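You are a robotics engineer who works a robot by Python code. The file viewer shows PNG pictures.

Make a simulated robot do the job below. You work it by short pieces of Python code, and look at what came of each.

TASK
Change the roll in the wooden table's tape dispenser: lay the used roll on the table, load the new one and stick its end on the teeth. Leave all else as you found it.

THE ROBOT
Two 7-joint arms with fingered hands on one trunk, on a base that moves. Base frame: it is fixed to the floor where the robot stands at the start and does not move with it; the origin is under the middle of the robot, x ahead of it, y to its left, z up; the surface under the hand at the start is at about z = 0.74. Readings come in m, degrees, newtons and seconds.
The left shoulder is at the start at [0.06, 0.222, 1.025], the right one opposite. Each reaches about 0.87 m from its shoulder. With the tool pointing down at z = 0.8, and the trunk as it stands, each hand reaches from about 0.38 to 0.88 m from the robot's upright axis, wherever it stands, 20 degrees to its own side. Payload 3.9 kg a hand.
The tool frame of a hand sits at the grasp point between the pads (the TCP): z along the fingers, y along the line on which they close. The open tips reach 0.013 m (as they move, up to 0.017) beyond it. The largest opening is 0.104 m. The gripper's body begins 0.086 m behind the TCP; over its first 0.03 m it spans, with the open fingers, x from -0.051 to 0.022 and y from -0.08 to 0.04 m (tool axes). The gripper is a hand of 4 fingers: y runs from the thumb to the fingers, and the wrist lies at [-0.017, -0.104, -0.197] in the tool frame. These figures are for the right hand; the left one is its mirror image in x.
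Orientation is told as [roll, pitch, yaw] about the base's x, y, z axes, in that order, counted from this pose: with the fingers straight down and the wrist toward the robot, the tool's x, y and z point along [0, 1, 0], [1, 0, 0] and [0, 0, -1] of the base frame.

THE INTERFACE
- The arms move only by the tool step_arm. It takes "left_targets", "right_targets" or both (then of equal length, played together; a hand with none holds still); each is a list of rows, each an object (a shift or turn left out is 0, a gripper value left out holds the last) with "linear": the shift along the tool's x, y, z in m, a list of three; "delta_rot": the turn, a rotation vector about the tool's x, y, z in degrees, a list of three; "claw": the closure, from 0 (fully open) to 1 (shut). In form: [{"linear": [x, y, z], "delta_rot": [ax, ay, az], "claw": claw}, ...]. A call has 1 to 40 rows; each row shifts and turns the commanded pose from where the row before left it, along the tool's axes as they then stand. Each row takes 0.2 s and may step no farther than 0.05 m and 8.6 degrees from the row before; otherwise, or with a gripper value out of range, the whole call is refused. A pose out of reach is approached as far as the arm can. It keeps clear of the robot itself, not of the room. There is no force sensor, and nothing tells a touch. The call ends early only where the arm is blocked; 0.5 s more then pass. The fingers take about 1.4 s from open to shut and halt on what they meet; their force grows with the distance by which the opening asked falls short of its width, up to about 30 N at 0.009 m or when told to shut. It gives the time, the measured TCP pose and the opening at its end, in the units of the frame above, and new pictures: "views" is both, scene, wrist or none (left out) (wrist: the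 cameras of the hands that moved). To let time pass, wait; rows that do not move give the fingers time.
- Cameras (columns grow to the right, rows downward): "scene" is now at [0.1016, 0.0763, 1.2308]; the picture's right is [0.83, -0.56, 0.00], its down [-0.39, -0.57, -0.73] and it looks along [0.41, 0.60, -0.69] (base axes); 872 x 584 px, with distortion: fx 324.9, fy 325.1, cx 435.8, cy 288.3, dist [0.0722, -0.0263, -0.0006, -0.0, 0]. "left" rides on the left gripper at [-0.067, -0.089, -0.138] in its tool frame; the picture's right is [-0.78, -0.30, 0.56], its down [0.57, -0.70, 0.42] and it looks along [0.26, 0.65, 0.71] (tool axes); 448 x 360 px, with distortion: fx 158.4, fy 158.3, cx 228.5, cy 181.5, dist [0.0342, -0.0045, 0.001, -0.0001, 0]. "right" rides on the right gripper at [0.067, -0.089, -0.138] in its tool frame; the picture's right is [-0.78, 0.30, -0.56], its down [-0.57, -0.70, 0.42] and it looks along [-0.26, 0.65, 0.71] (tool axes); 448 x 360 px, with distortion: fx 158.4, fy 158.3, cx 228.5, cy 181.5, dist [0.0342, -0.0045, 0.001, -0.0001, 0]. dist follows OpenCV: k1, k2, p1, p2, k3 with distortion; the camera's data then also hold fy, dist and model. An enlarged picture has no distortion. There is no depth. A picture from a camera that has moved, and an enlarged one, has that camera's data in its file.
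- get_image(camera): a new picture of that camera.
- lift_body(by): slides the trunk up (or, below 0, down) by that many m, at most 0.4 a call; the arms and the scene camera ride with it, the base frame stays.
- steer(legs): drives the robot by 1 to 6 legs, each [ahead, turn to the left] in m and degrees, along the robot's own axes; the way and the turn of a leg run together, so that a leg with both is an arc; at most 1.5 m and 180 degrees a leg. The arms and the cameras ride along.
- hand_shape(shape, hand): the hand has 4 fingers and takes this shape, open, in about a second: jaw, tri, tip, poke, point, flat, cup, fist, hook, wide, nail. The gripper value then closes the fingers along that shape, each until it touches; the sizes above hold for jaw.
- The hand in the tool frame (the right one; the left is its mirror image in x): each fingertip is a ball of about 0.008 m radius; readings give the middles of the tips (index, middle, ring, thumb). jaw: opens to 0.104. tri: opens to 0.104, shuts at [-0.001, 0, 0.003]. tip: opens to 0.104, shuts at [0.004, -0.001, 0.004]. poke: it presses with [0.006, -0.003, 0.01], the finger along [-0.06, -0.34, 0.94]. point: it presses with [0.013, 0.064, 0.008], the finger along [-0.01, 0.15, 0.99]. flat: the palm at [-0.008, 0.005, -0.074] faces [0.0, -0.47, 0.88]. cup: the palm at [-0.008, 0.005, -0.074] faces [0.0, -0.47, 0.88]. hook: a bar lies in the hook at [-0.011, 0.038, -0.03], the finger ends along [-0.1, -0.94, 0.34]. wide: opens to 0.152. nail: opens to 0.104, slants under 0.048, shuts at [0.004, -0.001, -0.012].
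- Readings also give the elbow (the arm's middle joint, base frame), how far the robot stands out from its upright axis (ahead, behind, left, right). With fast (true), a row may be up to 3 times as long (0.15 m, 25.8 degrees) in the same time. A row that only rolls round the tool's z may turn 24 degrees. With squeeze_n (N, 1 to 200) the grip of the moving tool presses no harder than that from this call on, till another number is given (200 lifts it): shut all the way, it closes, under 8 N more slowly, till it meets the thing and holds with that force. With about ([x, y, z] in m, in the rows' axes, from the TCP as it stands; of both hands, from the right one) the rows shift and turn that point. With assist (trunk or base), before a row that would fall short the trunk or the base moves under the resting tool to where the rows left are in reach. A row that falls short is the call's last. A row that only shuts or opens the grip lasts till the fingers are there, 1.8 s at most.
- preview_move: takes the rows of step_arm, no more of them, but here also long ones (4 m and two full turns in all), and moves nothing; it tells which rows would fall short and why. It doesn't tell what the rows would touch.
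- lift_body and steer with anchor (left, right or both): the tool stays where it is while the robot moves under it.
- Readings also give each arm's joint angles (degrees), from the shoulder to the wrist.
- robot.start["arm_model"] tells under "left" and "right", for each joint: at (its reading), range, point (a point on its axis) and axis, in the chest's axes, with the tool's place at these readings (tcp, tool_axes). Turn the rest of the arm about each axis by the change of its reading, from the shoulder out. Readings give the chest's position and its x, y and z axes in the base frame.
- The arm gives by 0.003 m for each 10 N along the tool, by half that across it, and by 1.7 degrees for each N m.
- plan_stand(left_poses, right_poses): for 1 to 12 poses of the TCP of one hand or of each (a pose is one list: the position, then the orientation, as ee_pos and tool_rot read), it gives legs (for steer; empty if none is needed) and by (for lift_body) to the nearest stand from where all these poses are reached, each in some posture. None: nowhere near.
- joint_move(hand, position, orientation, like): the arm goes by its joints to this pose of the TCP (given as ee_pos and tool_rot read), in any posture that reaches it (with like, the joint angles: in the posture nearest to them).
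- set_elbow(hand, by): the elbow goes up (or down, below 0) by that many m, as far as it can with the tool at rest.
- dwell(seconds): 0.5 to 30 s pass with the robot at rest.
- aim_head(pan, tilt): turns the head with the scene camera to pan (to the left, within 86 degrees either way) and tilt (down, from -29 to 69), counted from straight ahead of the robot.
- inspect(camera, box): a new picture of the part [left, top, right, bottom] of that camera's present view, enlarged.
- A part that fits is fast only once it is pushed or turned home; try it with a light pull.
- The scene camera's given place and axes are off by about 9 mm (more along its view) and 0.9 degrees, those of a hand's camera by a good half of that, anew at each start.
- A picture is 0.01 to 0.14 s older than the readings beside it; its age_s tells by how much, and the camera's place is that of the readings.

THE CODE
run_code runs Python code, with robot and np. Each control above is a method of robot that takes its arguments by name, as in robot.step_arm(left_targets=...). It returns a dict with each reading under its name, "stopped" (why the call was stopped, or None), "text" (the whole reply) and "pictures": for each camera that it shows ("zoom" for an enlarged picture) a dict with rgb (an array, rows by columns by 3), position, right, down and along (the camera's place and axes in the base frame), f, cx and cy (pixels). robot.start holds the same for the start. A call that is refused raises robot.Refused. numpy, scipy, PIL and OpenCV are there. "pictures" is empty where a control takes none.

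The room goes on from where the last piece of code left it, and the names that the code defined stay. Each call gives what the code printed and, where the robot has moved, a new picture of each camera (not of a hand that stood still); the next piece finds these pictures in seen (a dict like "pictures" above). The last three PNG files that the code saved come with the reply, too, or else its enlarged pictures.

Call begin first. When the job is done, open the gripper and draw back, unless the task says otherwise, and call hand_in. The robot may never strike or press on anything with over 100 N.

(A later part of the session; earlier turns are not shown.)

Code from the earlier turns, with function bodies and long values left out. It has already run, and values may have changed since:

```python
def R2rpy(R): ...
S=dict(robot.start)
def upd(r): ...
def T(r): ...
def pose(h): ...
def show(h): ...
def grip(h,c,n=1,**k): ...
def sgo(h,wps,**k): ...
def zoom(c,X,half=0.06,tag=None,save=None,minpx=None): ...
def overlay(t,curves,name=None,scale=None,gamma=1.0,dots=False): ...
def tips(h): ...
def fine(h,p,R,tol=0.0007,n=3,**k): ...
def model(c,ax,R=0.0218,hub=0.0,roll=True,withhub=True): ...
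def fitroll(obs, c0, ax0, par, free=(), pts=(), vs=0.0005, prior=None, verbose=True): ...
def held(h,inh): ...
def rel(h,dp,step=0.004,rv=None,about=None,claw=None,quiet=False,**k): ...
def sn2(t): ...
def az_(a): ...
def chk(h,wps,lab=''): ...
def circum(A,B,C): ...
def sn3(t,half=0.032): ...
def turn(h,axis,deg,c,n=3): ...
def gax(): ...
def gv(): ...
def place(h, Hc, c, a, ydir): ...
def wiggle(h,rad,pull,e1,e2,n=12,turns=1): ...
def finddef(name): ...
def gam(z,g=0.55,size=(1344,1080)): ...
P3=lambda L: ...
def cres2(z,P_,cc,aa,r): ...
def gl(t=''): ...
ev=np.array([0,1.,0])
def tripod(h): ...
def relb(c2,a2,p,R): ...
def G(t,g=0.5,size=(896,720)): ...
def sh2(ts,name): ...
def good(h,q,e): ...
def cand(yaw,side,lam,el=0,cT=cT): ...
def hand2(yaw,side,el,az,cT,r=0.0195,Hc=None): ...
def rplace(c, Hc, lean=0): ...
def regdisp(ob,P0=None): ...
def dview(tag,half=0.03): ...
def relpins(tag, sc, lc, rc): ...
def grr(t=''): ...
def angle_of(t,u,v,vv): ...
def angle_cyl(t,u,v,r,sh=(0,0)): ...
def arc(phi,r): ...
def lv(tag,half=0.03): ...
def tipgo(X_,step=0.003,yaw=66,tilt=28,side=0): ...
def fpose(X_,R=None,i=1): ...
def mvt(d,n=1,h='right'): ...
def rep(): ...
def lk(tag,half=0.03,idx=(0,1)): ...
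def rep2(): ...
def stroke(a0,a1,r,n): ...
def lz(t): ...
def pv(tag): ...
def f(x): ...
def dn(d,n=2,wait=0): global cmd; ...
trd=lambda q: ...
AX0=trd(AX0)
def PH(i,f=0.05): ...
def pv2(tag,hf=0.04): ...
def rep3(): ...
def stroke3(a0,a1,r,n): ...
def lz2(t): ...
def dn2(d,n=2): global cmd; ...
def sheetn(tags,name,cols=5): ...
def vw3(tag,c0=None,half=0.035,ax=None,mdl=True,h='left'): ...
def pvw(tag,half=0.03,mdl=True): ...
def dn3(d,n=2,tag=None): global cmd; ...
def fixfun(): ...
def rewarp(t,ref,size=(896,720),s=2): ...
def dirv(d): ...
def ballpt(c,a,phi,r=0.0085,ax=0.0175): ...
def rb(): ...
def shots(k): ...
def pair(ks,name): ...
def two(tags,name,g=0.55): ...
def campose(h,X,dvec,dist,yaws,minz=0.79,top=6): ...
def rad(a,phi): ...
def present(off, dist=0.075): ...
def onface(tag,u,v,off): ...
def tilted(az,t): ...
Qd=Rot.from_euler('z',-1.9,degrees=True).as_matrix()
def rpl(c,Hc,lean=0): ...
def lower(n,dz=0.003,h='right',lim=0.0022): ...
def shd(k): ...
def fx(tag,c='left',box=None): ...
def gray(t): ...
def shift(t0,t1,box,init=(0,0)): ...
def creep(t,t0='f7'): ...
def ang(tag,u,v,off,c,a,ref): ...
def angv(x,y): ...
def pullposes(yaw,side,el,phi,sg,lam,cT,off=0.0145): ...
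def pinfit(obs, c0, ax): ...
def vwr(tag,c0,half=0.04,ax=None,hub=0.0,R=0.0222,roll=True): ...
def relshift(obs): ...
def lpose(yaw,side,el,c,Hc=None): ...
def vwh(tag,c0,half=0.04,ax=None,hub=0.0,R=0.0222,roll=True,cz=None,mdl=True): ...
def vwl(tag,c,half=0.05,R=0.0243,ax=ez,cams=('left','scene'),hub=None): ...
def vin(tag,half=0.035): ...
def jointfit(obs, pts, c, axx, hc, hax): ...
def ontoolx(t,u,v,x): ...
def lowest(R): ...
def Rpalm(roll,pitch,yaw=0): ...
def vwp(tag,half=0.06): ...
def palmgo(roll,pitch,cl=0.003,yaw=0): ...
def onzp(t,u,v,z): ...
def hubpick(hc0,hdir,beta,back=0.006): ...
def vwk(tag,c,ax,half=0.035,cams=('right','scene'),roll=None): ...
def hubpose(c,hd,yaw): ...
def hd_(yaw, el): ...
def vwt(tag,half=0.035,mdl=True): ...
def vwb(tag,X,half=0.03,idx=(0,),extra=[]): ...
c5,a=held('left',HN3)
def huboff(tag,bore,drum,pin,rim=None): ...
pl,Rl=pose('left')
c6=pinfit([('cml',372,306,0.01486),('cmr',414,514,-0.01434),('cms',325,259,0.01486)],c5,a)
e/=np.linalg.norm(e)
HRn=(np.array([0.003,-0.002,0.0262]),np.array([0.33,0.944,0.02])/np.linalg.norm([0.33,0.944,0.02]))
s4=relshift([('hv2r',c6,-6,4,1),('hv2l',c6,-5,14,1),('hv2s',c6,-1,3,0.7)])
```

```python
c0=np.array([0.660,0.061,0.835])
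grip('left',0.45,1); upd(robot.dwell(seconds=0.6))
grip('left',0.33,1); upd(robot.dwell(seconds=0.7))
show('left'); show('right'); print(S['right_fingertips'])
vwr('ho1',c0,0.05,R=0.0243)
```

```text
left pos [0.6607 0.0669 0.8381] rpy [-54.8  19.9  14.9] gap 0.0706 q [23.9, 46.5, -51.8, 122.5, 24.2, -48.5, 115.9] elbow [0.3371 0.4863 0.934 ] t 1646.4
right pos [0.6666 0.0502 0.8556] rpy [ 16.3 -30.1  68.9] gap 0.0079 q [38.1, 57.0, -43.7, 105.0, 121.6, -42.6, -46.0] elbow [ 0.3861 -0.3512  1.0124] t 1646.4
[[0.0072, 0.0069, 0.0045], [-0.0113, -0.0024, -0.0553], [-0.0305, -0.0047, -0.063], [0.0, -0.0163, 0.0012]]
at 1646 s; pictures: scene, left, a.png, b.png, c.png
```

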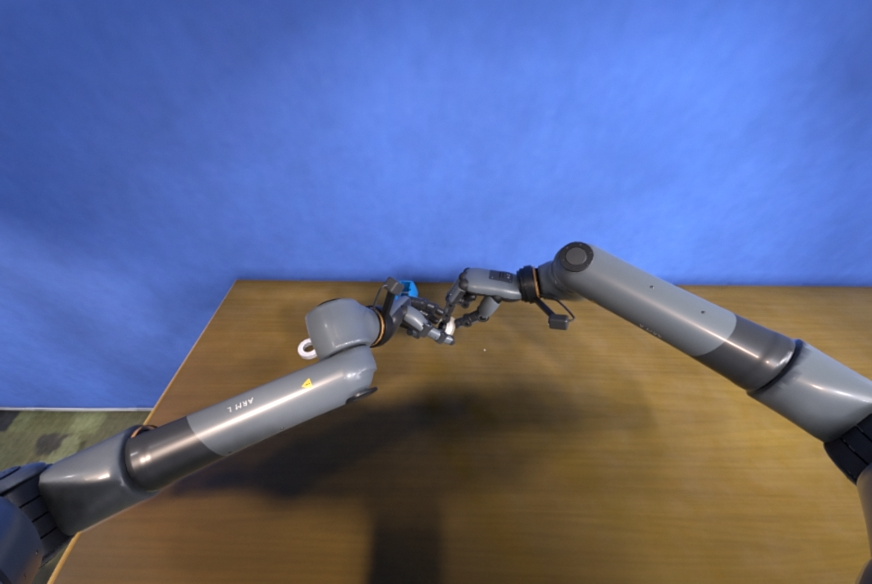

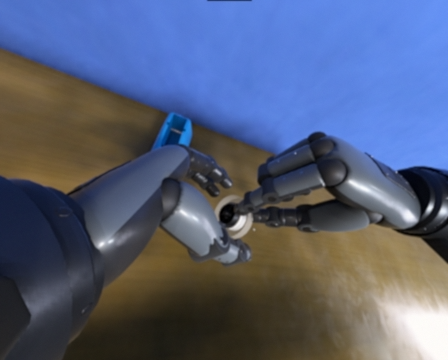

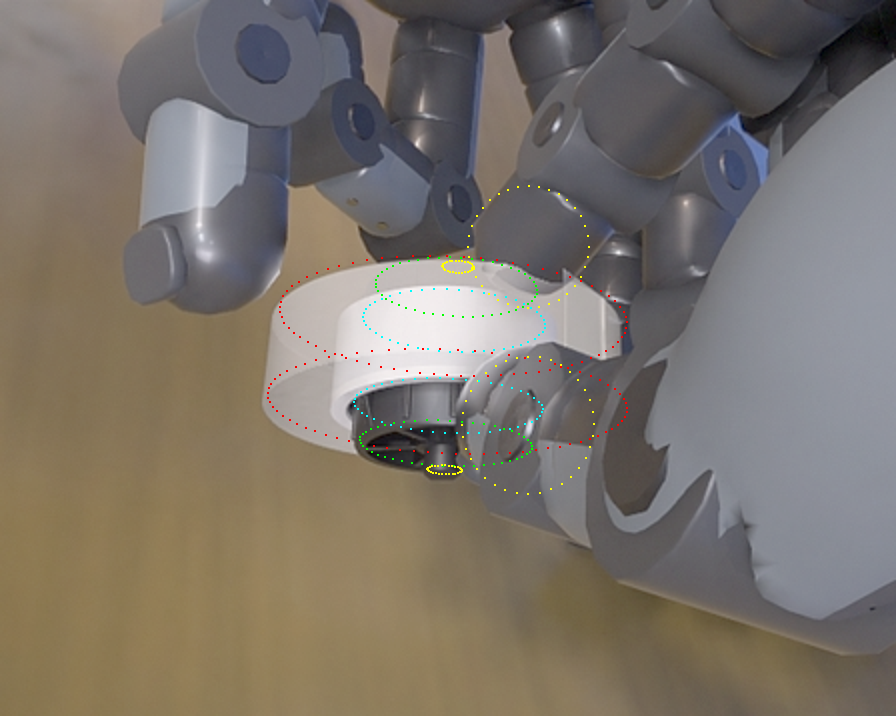

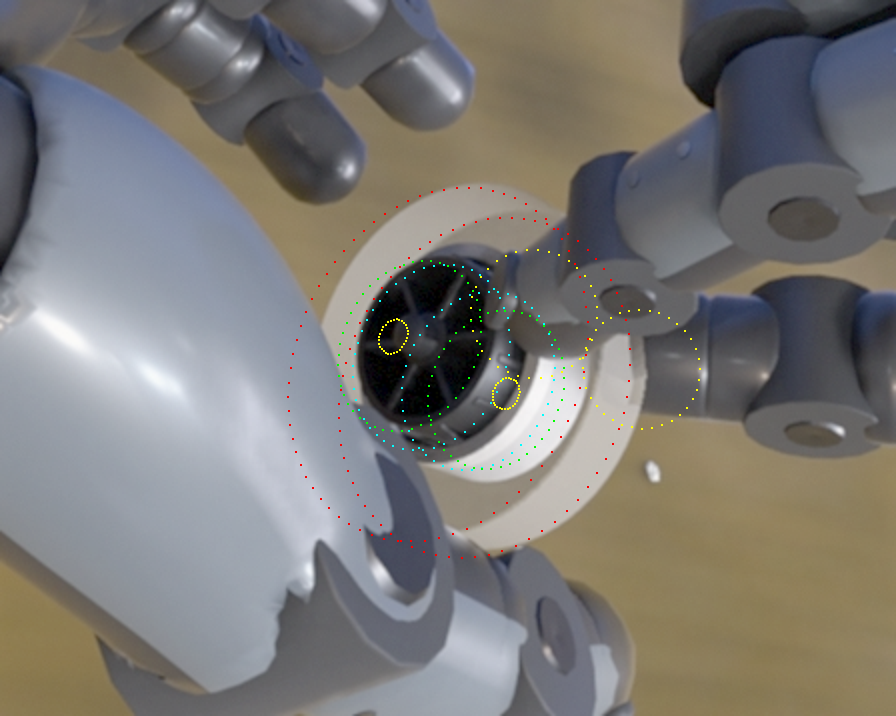

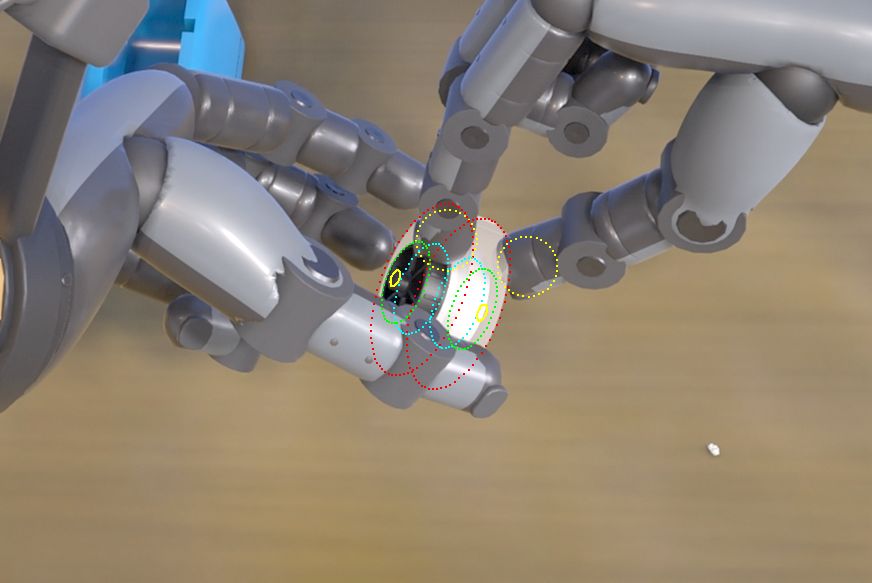

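```python
rel('left',a*0.025,step=0.005)
rel('left',a*0.05,step=0.012)
show('right'); print(S['right_fingertips'])
vwr('ho2',c0,0.045,R=0.0243)
```

```text
left pos [0.6598 0.088  0.8519] rpy [-54.9  20.1  14.9] gap 0.0706 q [23.5, 51.3, -49.8, 125.5, 27.9, -47.6, 115.4] elbow [0.3347 0.5062 0.9536] t 1647.9
left pos [0.6583 0.1304 0.8765] rpy [-55.   19.9  15. ] gap 0.0706 q [21.7, 60.4, -44.1, 130.2, 36.5, -45.5, 112.9] elbow [0.3161 0.5371 0.986 ] t 1649.2
right pos [0.6665 0.0503 0.8557] rpy [ 16.3 -30.1  69.1] gap 0.0072 q [38.0, 56.9, -43.7, 104.9, 121.6, -42.6, -46.1] elbow [ 0.3861 -0.3512  1.0124] t 1649.2
[[0.0072, 0.0069, 0.0045], [-0.0113, -0.0024, -0.0553], [-0.0305, -0.0047, -0.063], [0.0009, -0.0155, 0.003]]
at 1649 s; pictures: scene, left, a.png, b.png, c.png
```

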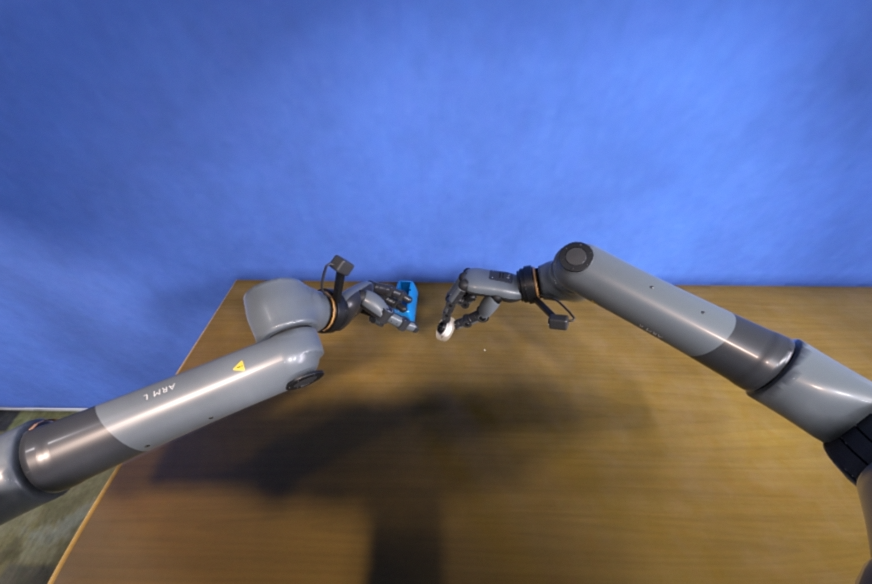

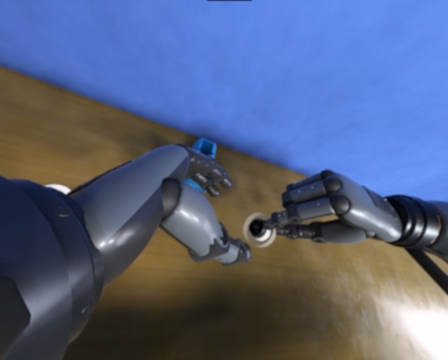

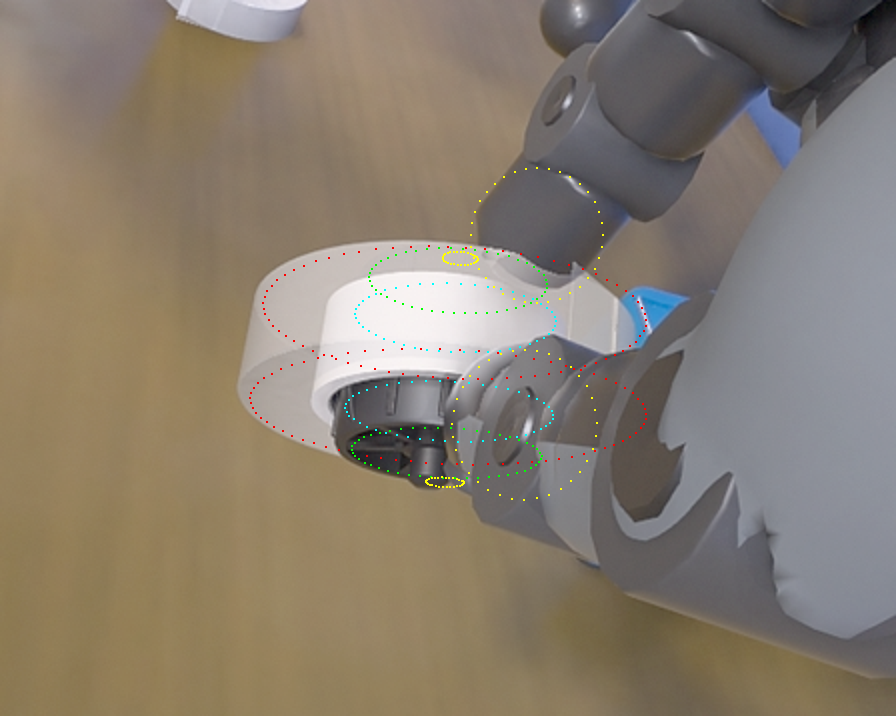

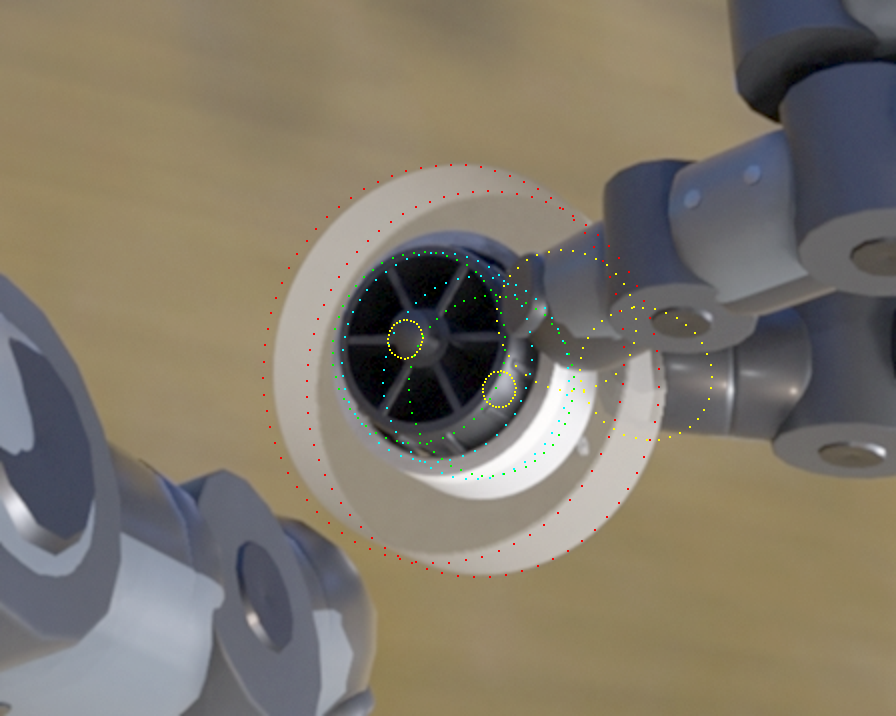

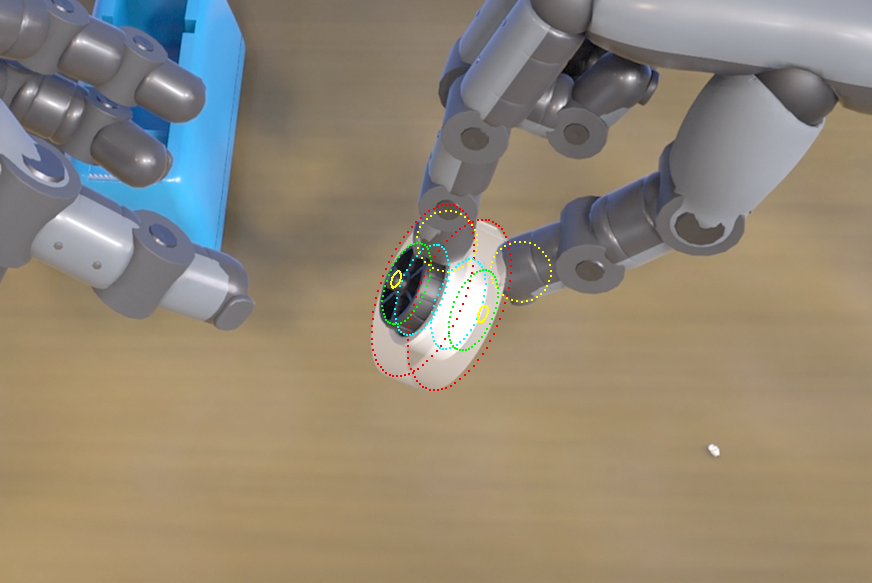

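```python
par=dict(R=0.0243,h=0.00026)
obs=[('ho2r','0.006','R',[(255,285),(300,258),(370,243),(440,242),(490,248)]),
('ho2r','-0.006','R',[(239,388),(250,412),(290,440),(330,453)]),
('ho2r','h-0.011','0.0114',[(335,437),(358,467),(400,479)]),
('ho2l','0.006','R',[(273,370),(300,258),(380,181),(460,165),(540,185),(325,500),(420,553),(520,540)]),
('ho2l','-0.006','R',[(480,575),(570,550),(640,470),(664,390)]),
('ho2l','h+0.011','0.0114',[(341,335),(375,267),(430,246),(365,400),(420,428),(480,405)]),
('ho2s','0.006','R',[(372,335),(378,290),(398,247)]),
('ho2s','-0.006','R',[(435,390),(470,368),(500,305),(507,250)])]
pts=[('ho2r','h-0.0146',(427,484))]
c1,a1,p1=fitroll(obs,c0,a,par,free=('h',),pts=pts,vs=0.0008)
p,R=pose('right'); HRm=(R.T@(c1-p),R.T@a1); print(HRm)
for t,nm in (('ho2r','a.png'),('ho2l','b.png'),('ho2s','c.png')): overlay(t,model(c1,a1,0.0243,hub=p1['h']),nm,gamma=0.6)
```

```text
c [0.6597 0.0609 0.8347] ax [0.0256 0.8472 0.5306] {'h': np.float64(0.02)} rms 1.42 sd [0.65 0.6  0.65 0.31 0.34 0.15] {'ho2l': array([ 1. , -0.9,  0.3]), 'ho2r': array([-1.2,  0.2, -0.4]), 'ho2s': array([0.1, 0.6, 0.1])}
(array([ 0.0036, -0.0041,  0.0238]), array([0.2833, 0.9588, 0.0229]))
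at 1649 s; pictures: a.png, b.png, c.png
```

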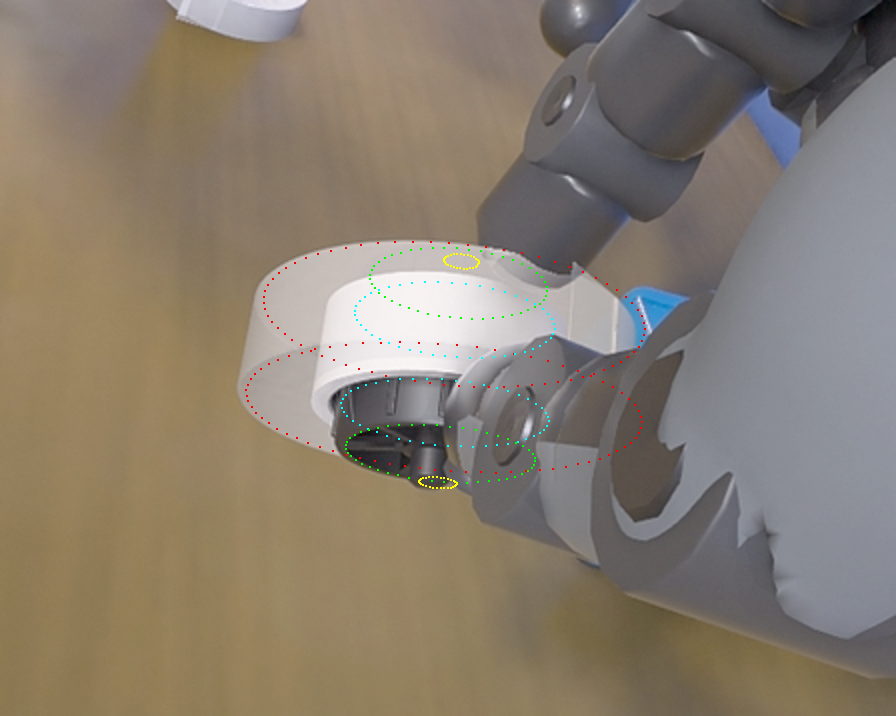

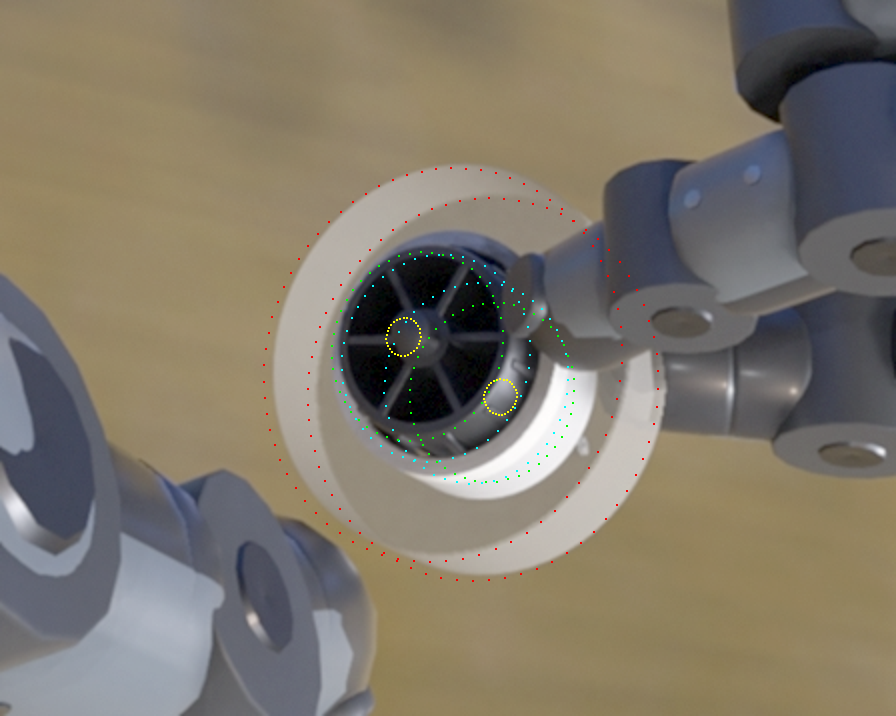

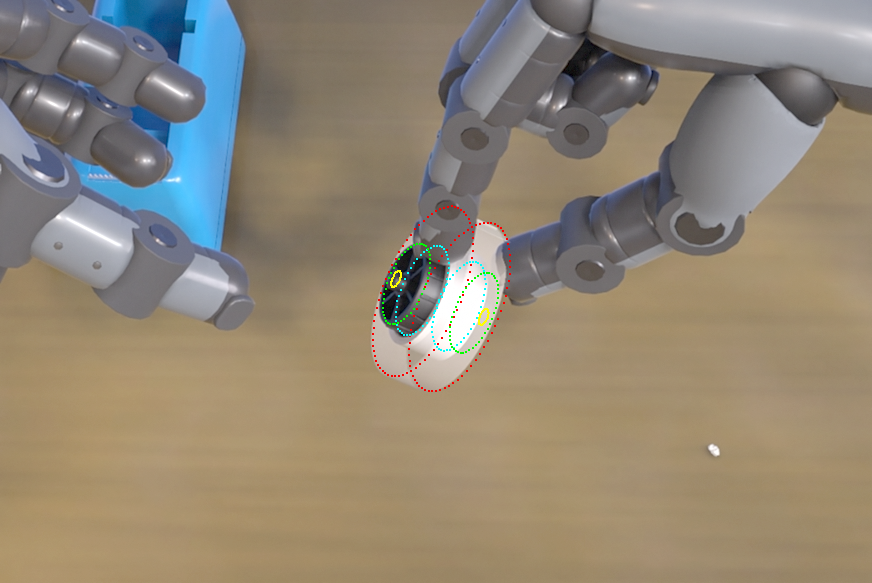

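```python
HRm=(np.array([0.0036,-0.0038,0.0243]),np.array([0.2833,0.9588,0.0229]))
wps=[(np.array([0.68,0.19,0.90]),T([-20,-10,-35])),(np.array([0.73,0.27,0.87]),T([0,-25,-65])),(np.array([0.785,0.285,0.82]),T([0,-25,-70]))]
print(chk('left',wps))
sgo('left',wps,step=0.02,rstep=6)
fine('left',np.array([0.785,0.285,0.797]),T([0,-25,-70]),step=0.008)
pR,RR=rpl(AX0+[0,0,0.045],HRm); print(pR,R2rpy(RR))
```

```text
left [ 38.  51. -31.  76. 116. -59. -68.] err 0.0001 elb [0.39 0.5  1.  ] maxflex 129.0 min|q6| 33.0
None
left pos [0.7866 0.285  0.8214] rpy [ -0.1 -25.2 -70. ] gap 0.0706 q [41.1, 54.0, -36.8, 74.3, 122.2, -56.8, -70.5] elbow [0.3986 0.5045 1.0205] t 1654.1
left pos [0.7844 0.2858 0.7982] rpy [  0.  -24.7 -70. ] gap 0.0706 q [40.3, 52.0, -36.9, 72.0, 121.1, -56.8, -72.7] elbow [0.3982 0.4964 1.0096] t 1656.3
[0.8119 0.1543 0.8451] [ 0.3719 -1.2583 71.6349]
at 1656 s; pictures: scene, left
```

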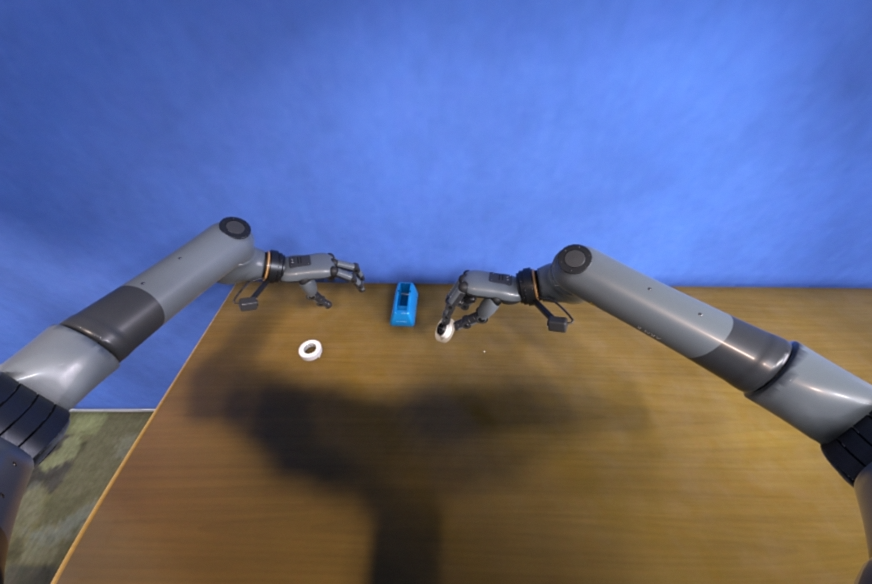

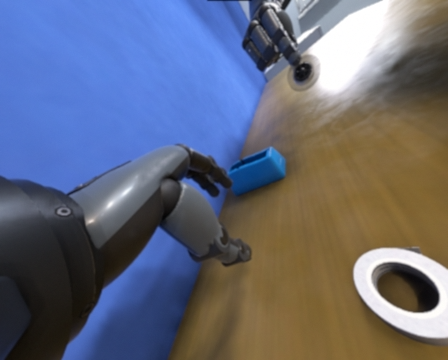

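```python
grip('left',0.85,1)
pR,RR=rpl(AX0+[0,0,0.06],HRm)
pm,Rm=rpl(np.array([0.73,0.10,0.838]),HRm)
wps=[(pm,Rm),(pR,RR)]
chk('right',wps)
sgo('right',wps,step=0.012,rstep=4)
print(S['right_fingertips'])
c,ax=held('right',HRm); print(c,ax)
vwr('ld0',c,0.05,ax=ax,R=0.0243)
```

```text
right [ 72.  23. -61.  63.  88. -56. -25.] err 0.0 elb [ 0.51 -0.16  1.07] maxflex 103.0 min|q6| 45.0
right pos [0.813  0.1527 0.8619] rpy [ 0.2 -1.2 71.8] gap 0.007 q [74.8, 24.7, -65.4, 63.3, 92.6, -53.8, -25.7] elbow [ 0.5103 -0.1679  1.0861] t 1662.1
[[0.0072, 0.0069, 0.0045], [-0.0113, -0.0024, -0.0553], [-0.0305, -0.0047, -0.063], [-0.0003, -0.0161, 0.0029]]
[0.8084 0.1507 0.8375] [ 0.0303  0.9996 -0.0018]
at 1662 s; pictures: scene, right, left, a.png, b.png, c.png
```

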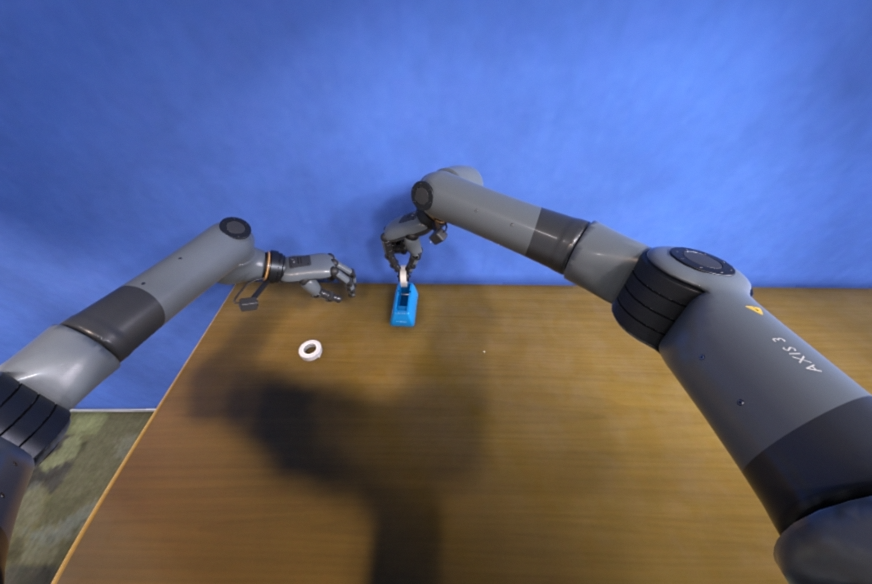

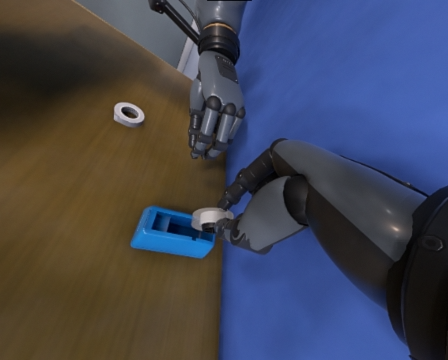

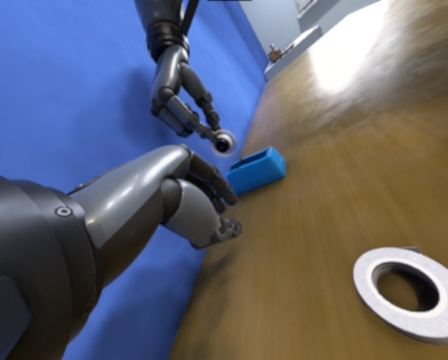

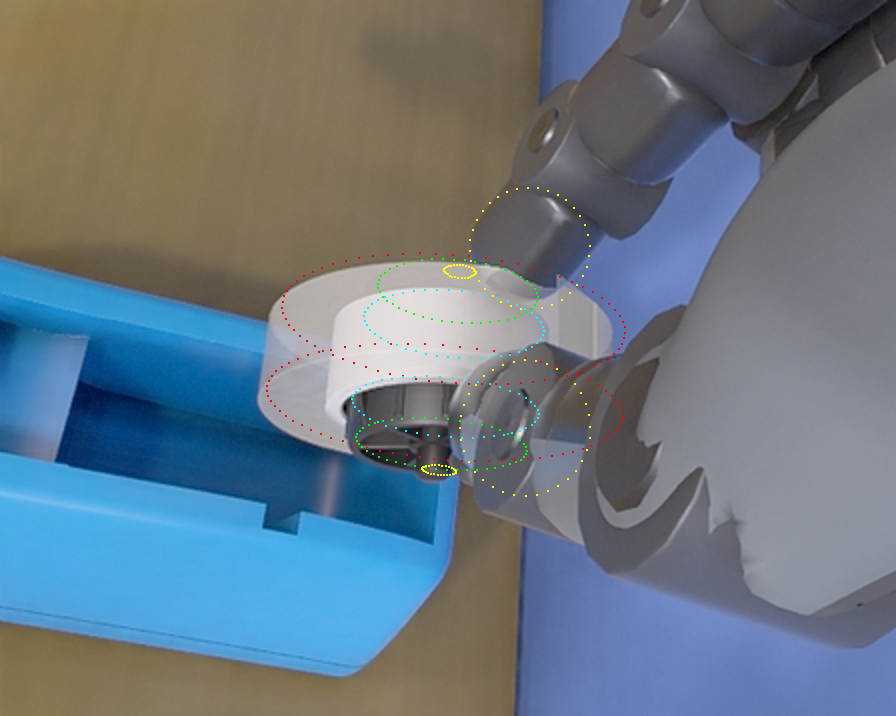

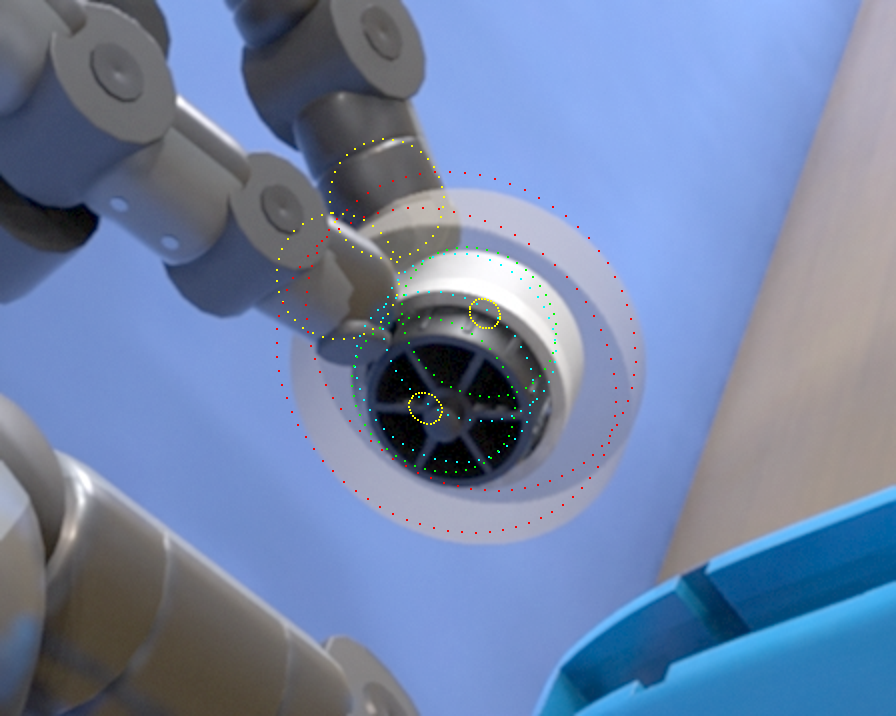

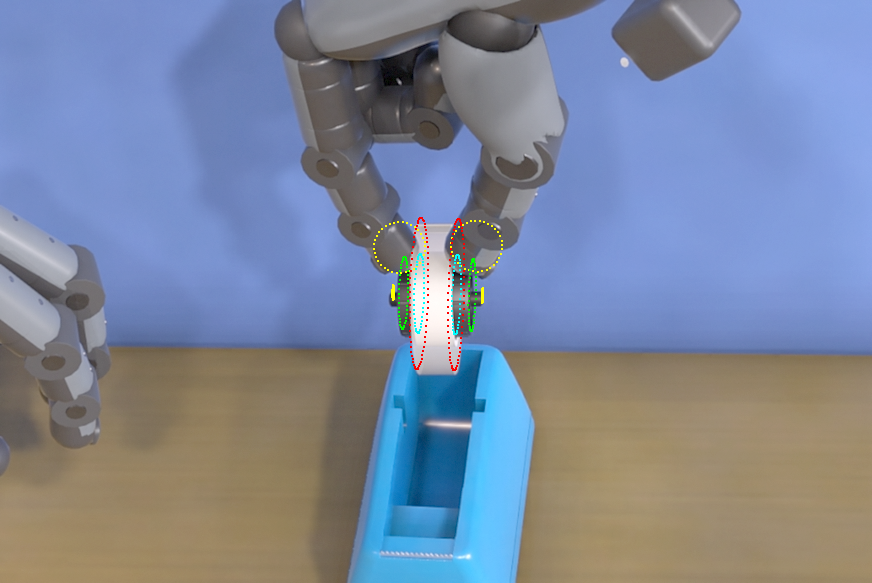

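```python
pR,RR=rpl(AX0+[0,0,0.028],HRm)
fine('right',pR,RR,step=0.005)
dview('ld1')
```

```text
right pos [0.8112 0.1553 0.8287] rpy [ 0.5 -1.4 71.4] gap 0.007 q [72.9, 22.7, -67.1, 60.7, 92.8, -50.9, -27.4] elbow [ 0.5115 -0.1548  1.0698] t 1665.4
at 1665 s; pictures: scene, right, a.png, b.png, c.png
```

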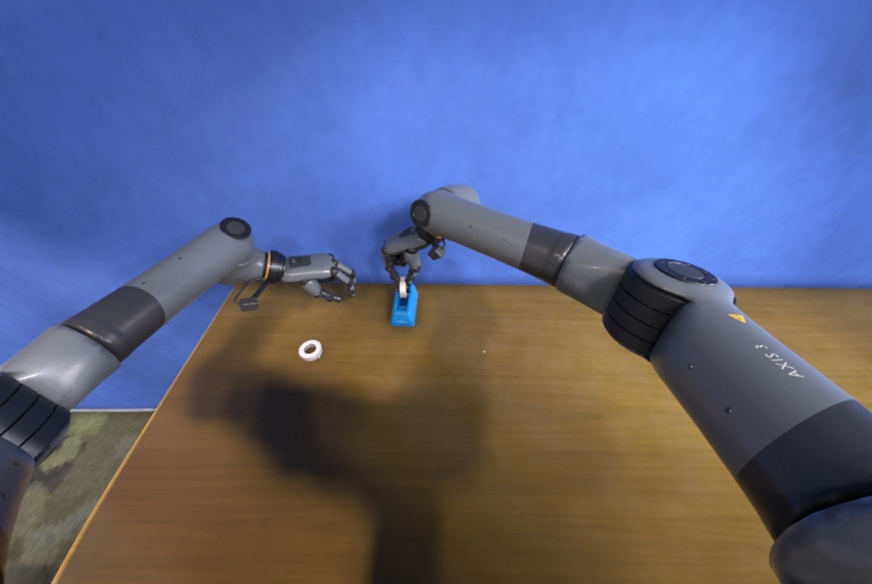

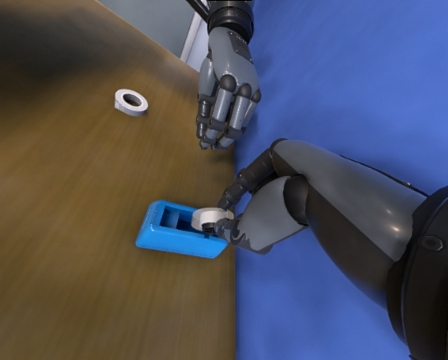

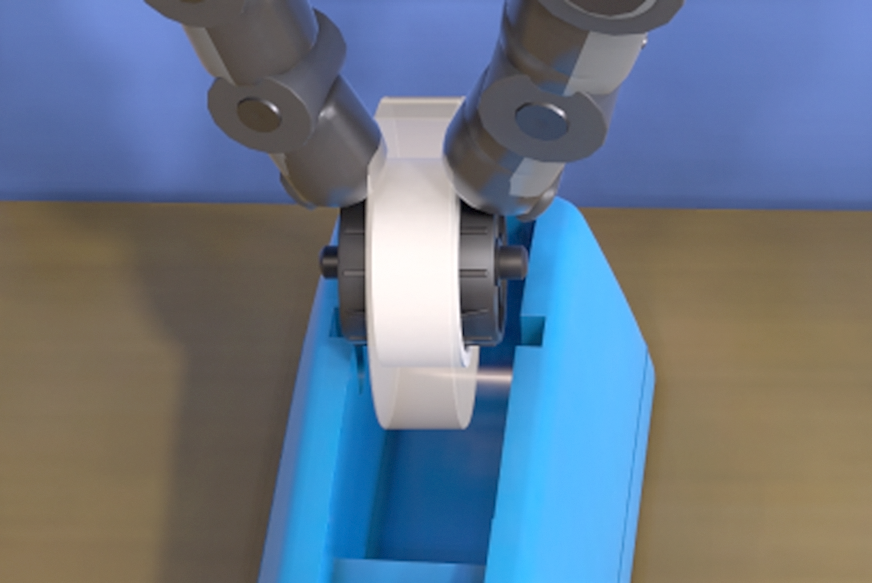

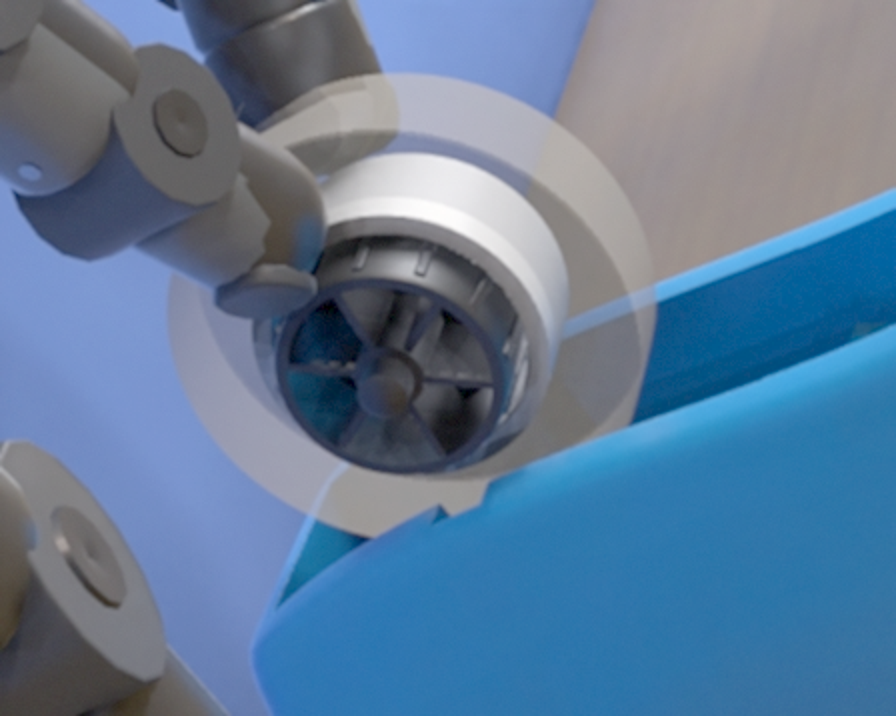

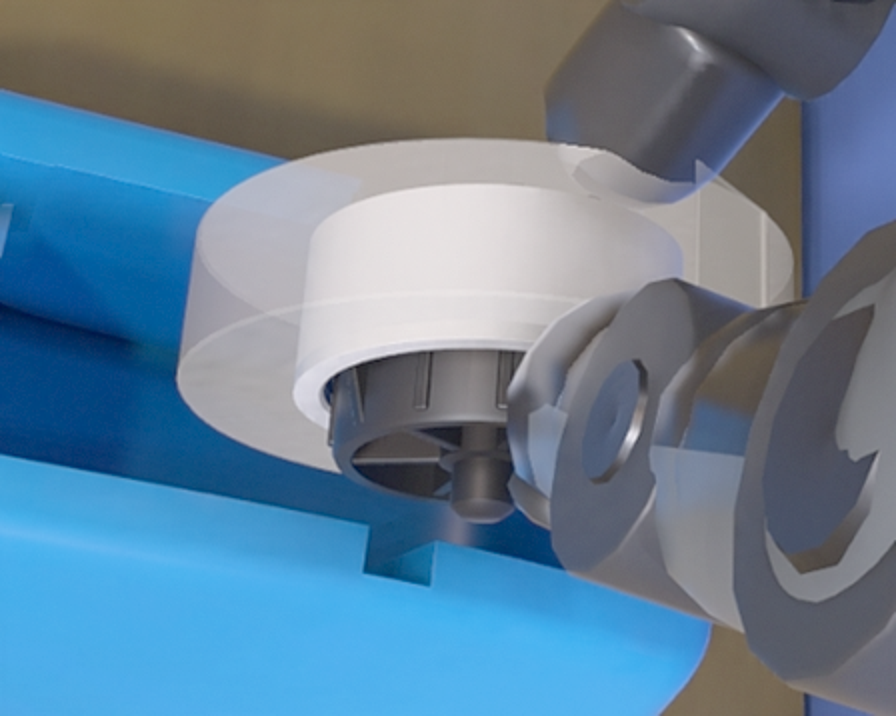

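```python
A_,B_=relpins('ld1',dict(L=(320,262),R=(525,262),SLb=(335,307),SLf=(330,336),SRb=(545,317),SRf=(542,346)),dict(L=(380,397),SLb=(449,517),SLf=(481,505)),dict(R=(483,513),SRf=(363,573),SRb=(431,587)))
d=A_-B_; d/=np.linalg.norm(d); print(d, Qd@ev)
```

```text
left pin [-1.7  0.7 15.1] right pin [-0.5  2.1 15.1] mid [-1.1  1.4 15.1] err 0.4 0.1 len 29.9
[-0.007   0.9999  0.0075] [0.0332 0.9995 0.    ]
at 1665 s; pictures: none, as the robot has not moved
```

```python
def mvr(d,rv,about,n=2,h='right'):
    # pure commanded shift d and turn rv (deg, table frame) about a point
    p,R=pose(h); d=np.array(d,float)/n; rv=np.array(rv,float)/n
    return upd(robot.step_arm(**{h+'_targets':[{'linear':list(map(float,R.T@d)),'delta_rot':list(map(float,R.T@rv))}]*n},about=list(map(float,R.T@(np.array(about)-p)))))
c,ax=held('right',HRm)
mvr([0.0011,-0.0016,-0.002],[0,0,-2.0],c,3); show('right')
dview('ld2')
```

```text
right pos [0.8129 0.1534 0.826 ] rpy [ 0.5 -1.3 69.9] gap 0.007 q [72.6, 23.3, -67.7, 61.7, 91.6, -49.9, -25.1] elbow [ 0.5105 -0.1618  1.0698] t 1666.3
at 1666 s; pictures: scene, a.png, b.png, c.png
```

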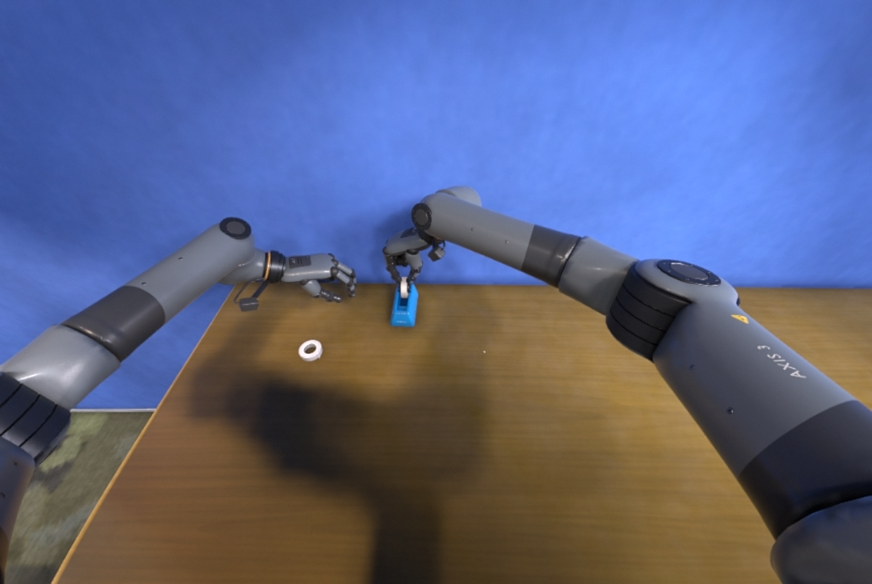

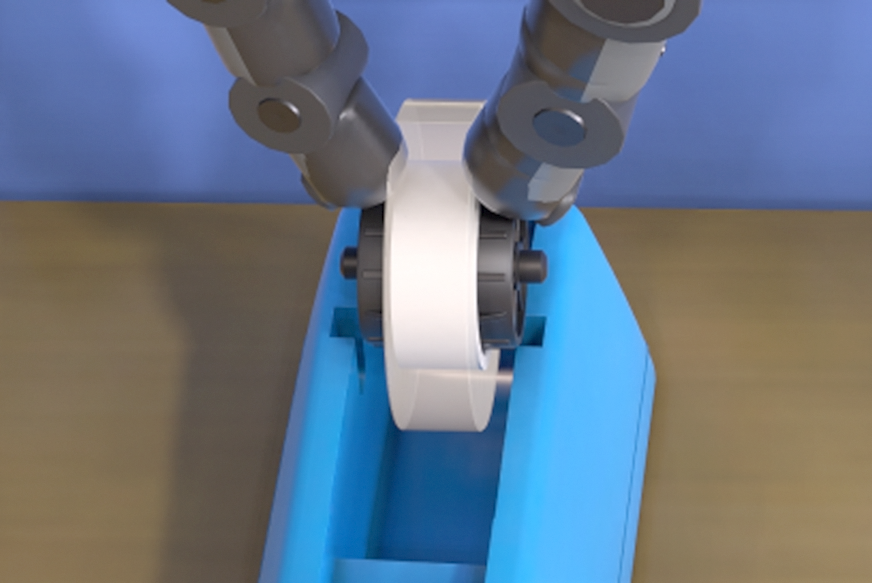

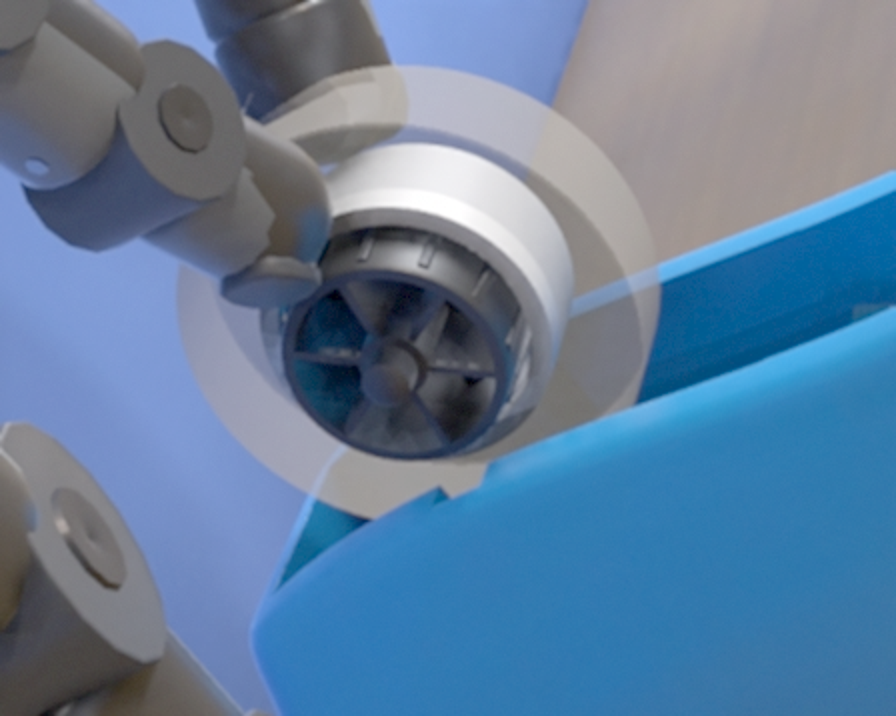

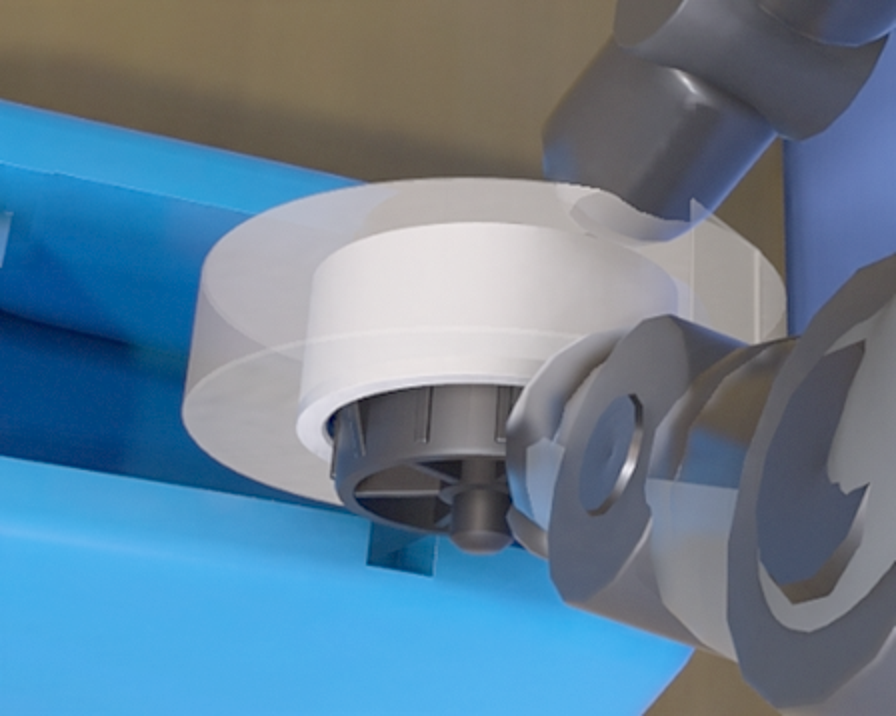

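```python
A_,B_=relpins('ld2',dict(L=(341,263),R=(544,266),SLb=(335,307),SLf=(330,336),SRb=(545,317),SRf=(542,346)),dict(L=(385,383),SLb=(448,500),SLf=(479,488)),dict(R=(481,545),SRf=(366,565),SRb=(433,576)))
d=A_-B_; d/=np.linalg.norm(d); print(d, Qd@ev)
```

```text
left pin [-0.4 -2.1 13.5] right pin [ 0.5 -0.5 13.2] mid [ 0.  -1.3 13.3] err 0.4 0.0 len 29.7
[0.0059 0.9999 0.0152] [0.0332 0.9995 0.    ]
at 1666 s; pictures: none, as the robot has not moved
```

```python
c,ax=held('right',HRm)
mvr([0.0,0.0009,0.0],[0,0,-1.0],c,2); show('right')
dview('ld3')
```

```text
right pos [0.8116 0.1546 0.8259] rpy [ 0.3 -1.3 68.6] gap 0.007 q [72.5, 23.9, -68.2, 63.1, 90.2, -49.0, -22.5] elbow [ 0.5099 -0.1671  1.0731] t 1667.1
at 1667 s; pictures: scene, a.png, b.png, c.png
```

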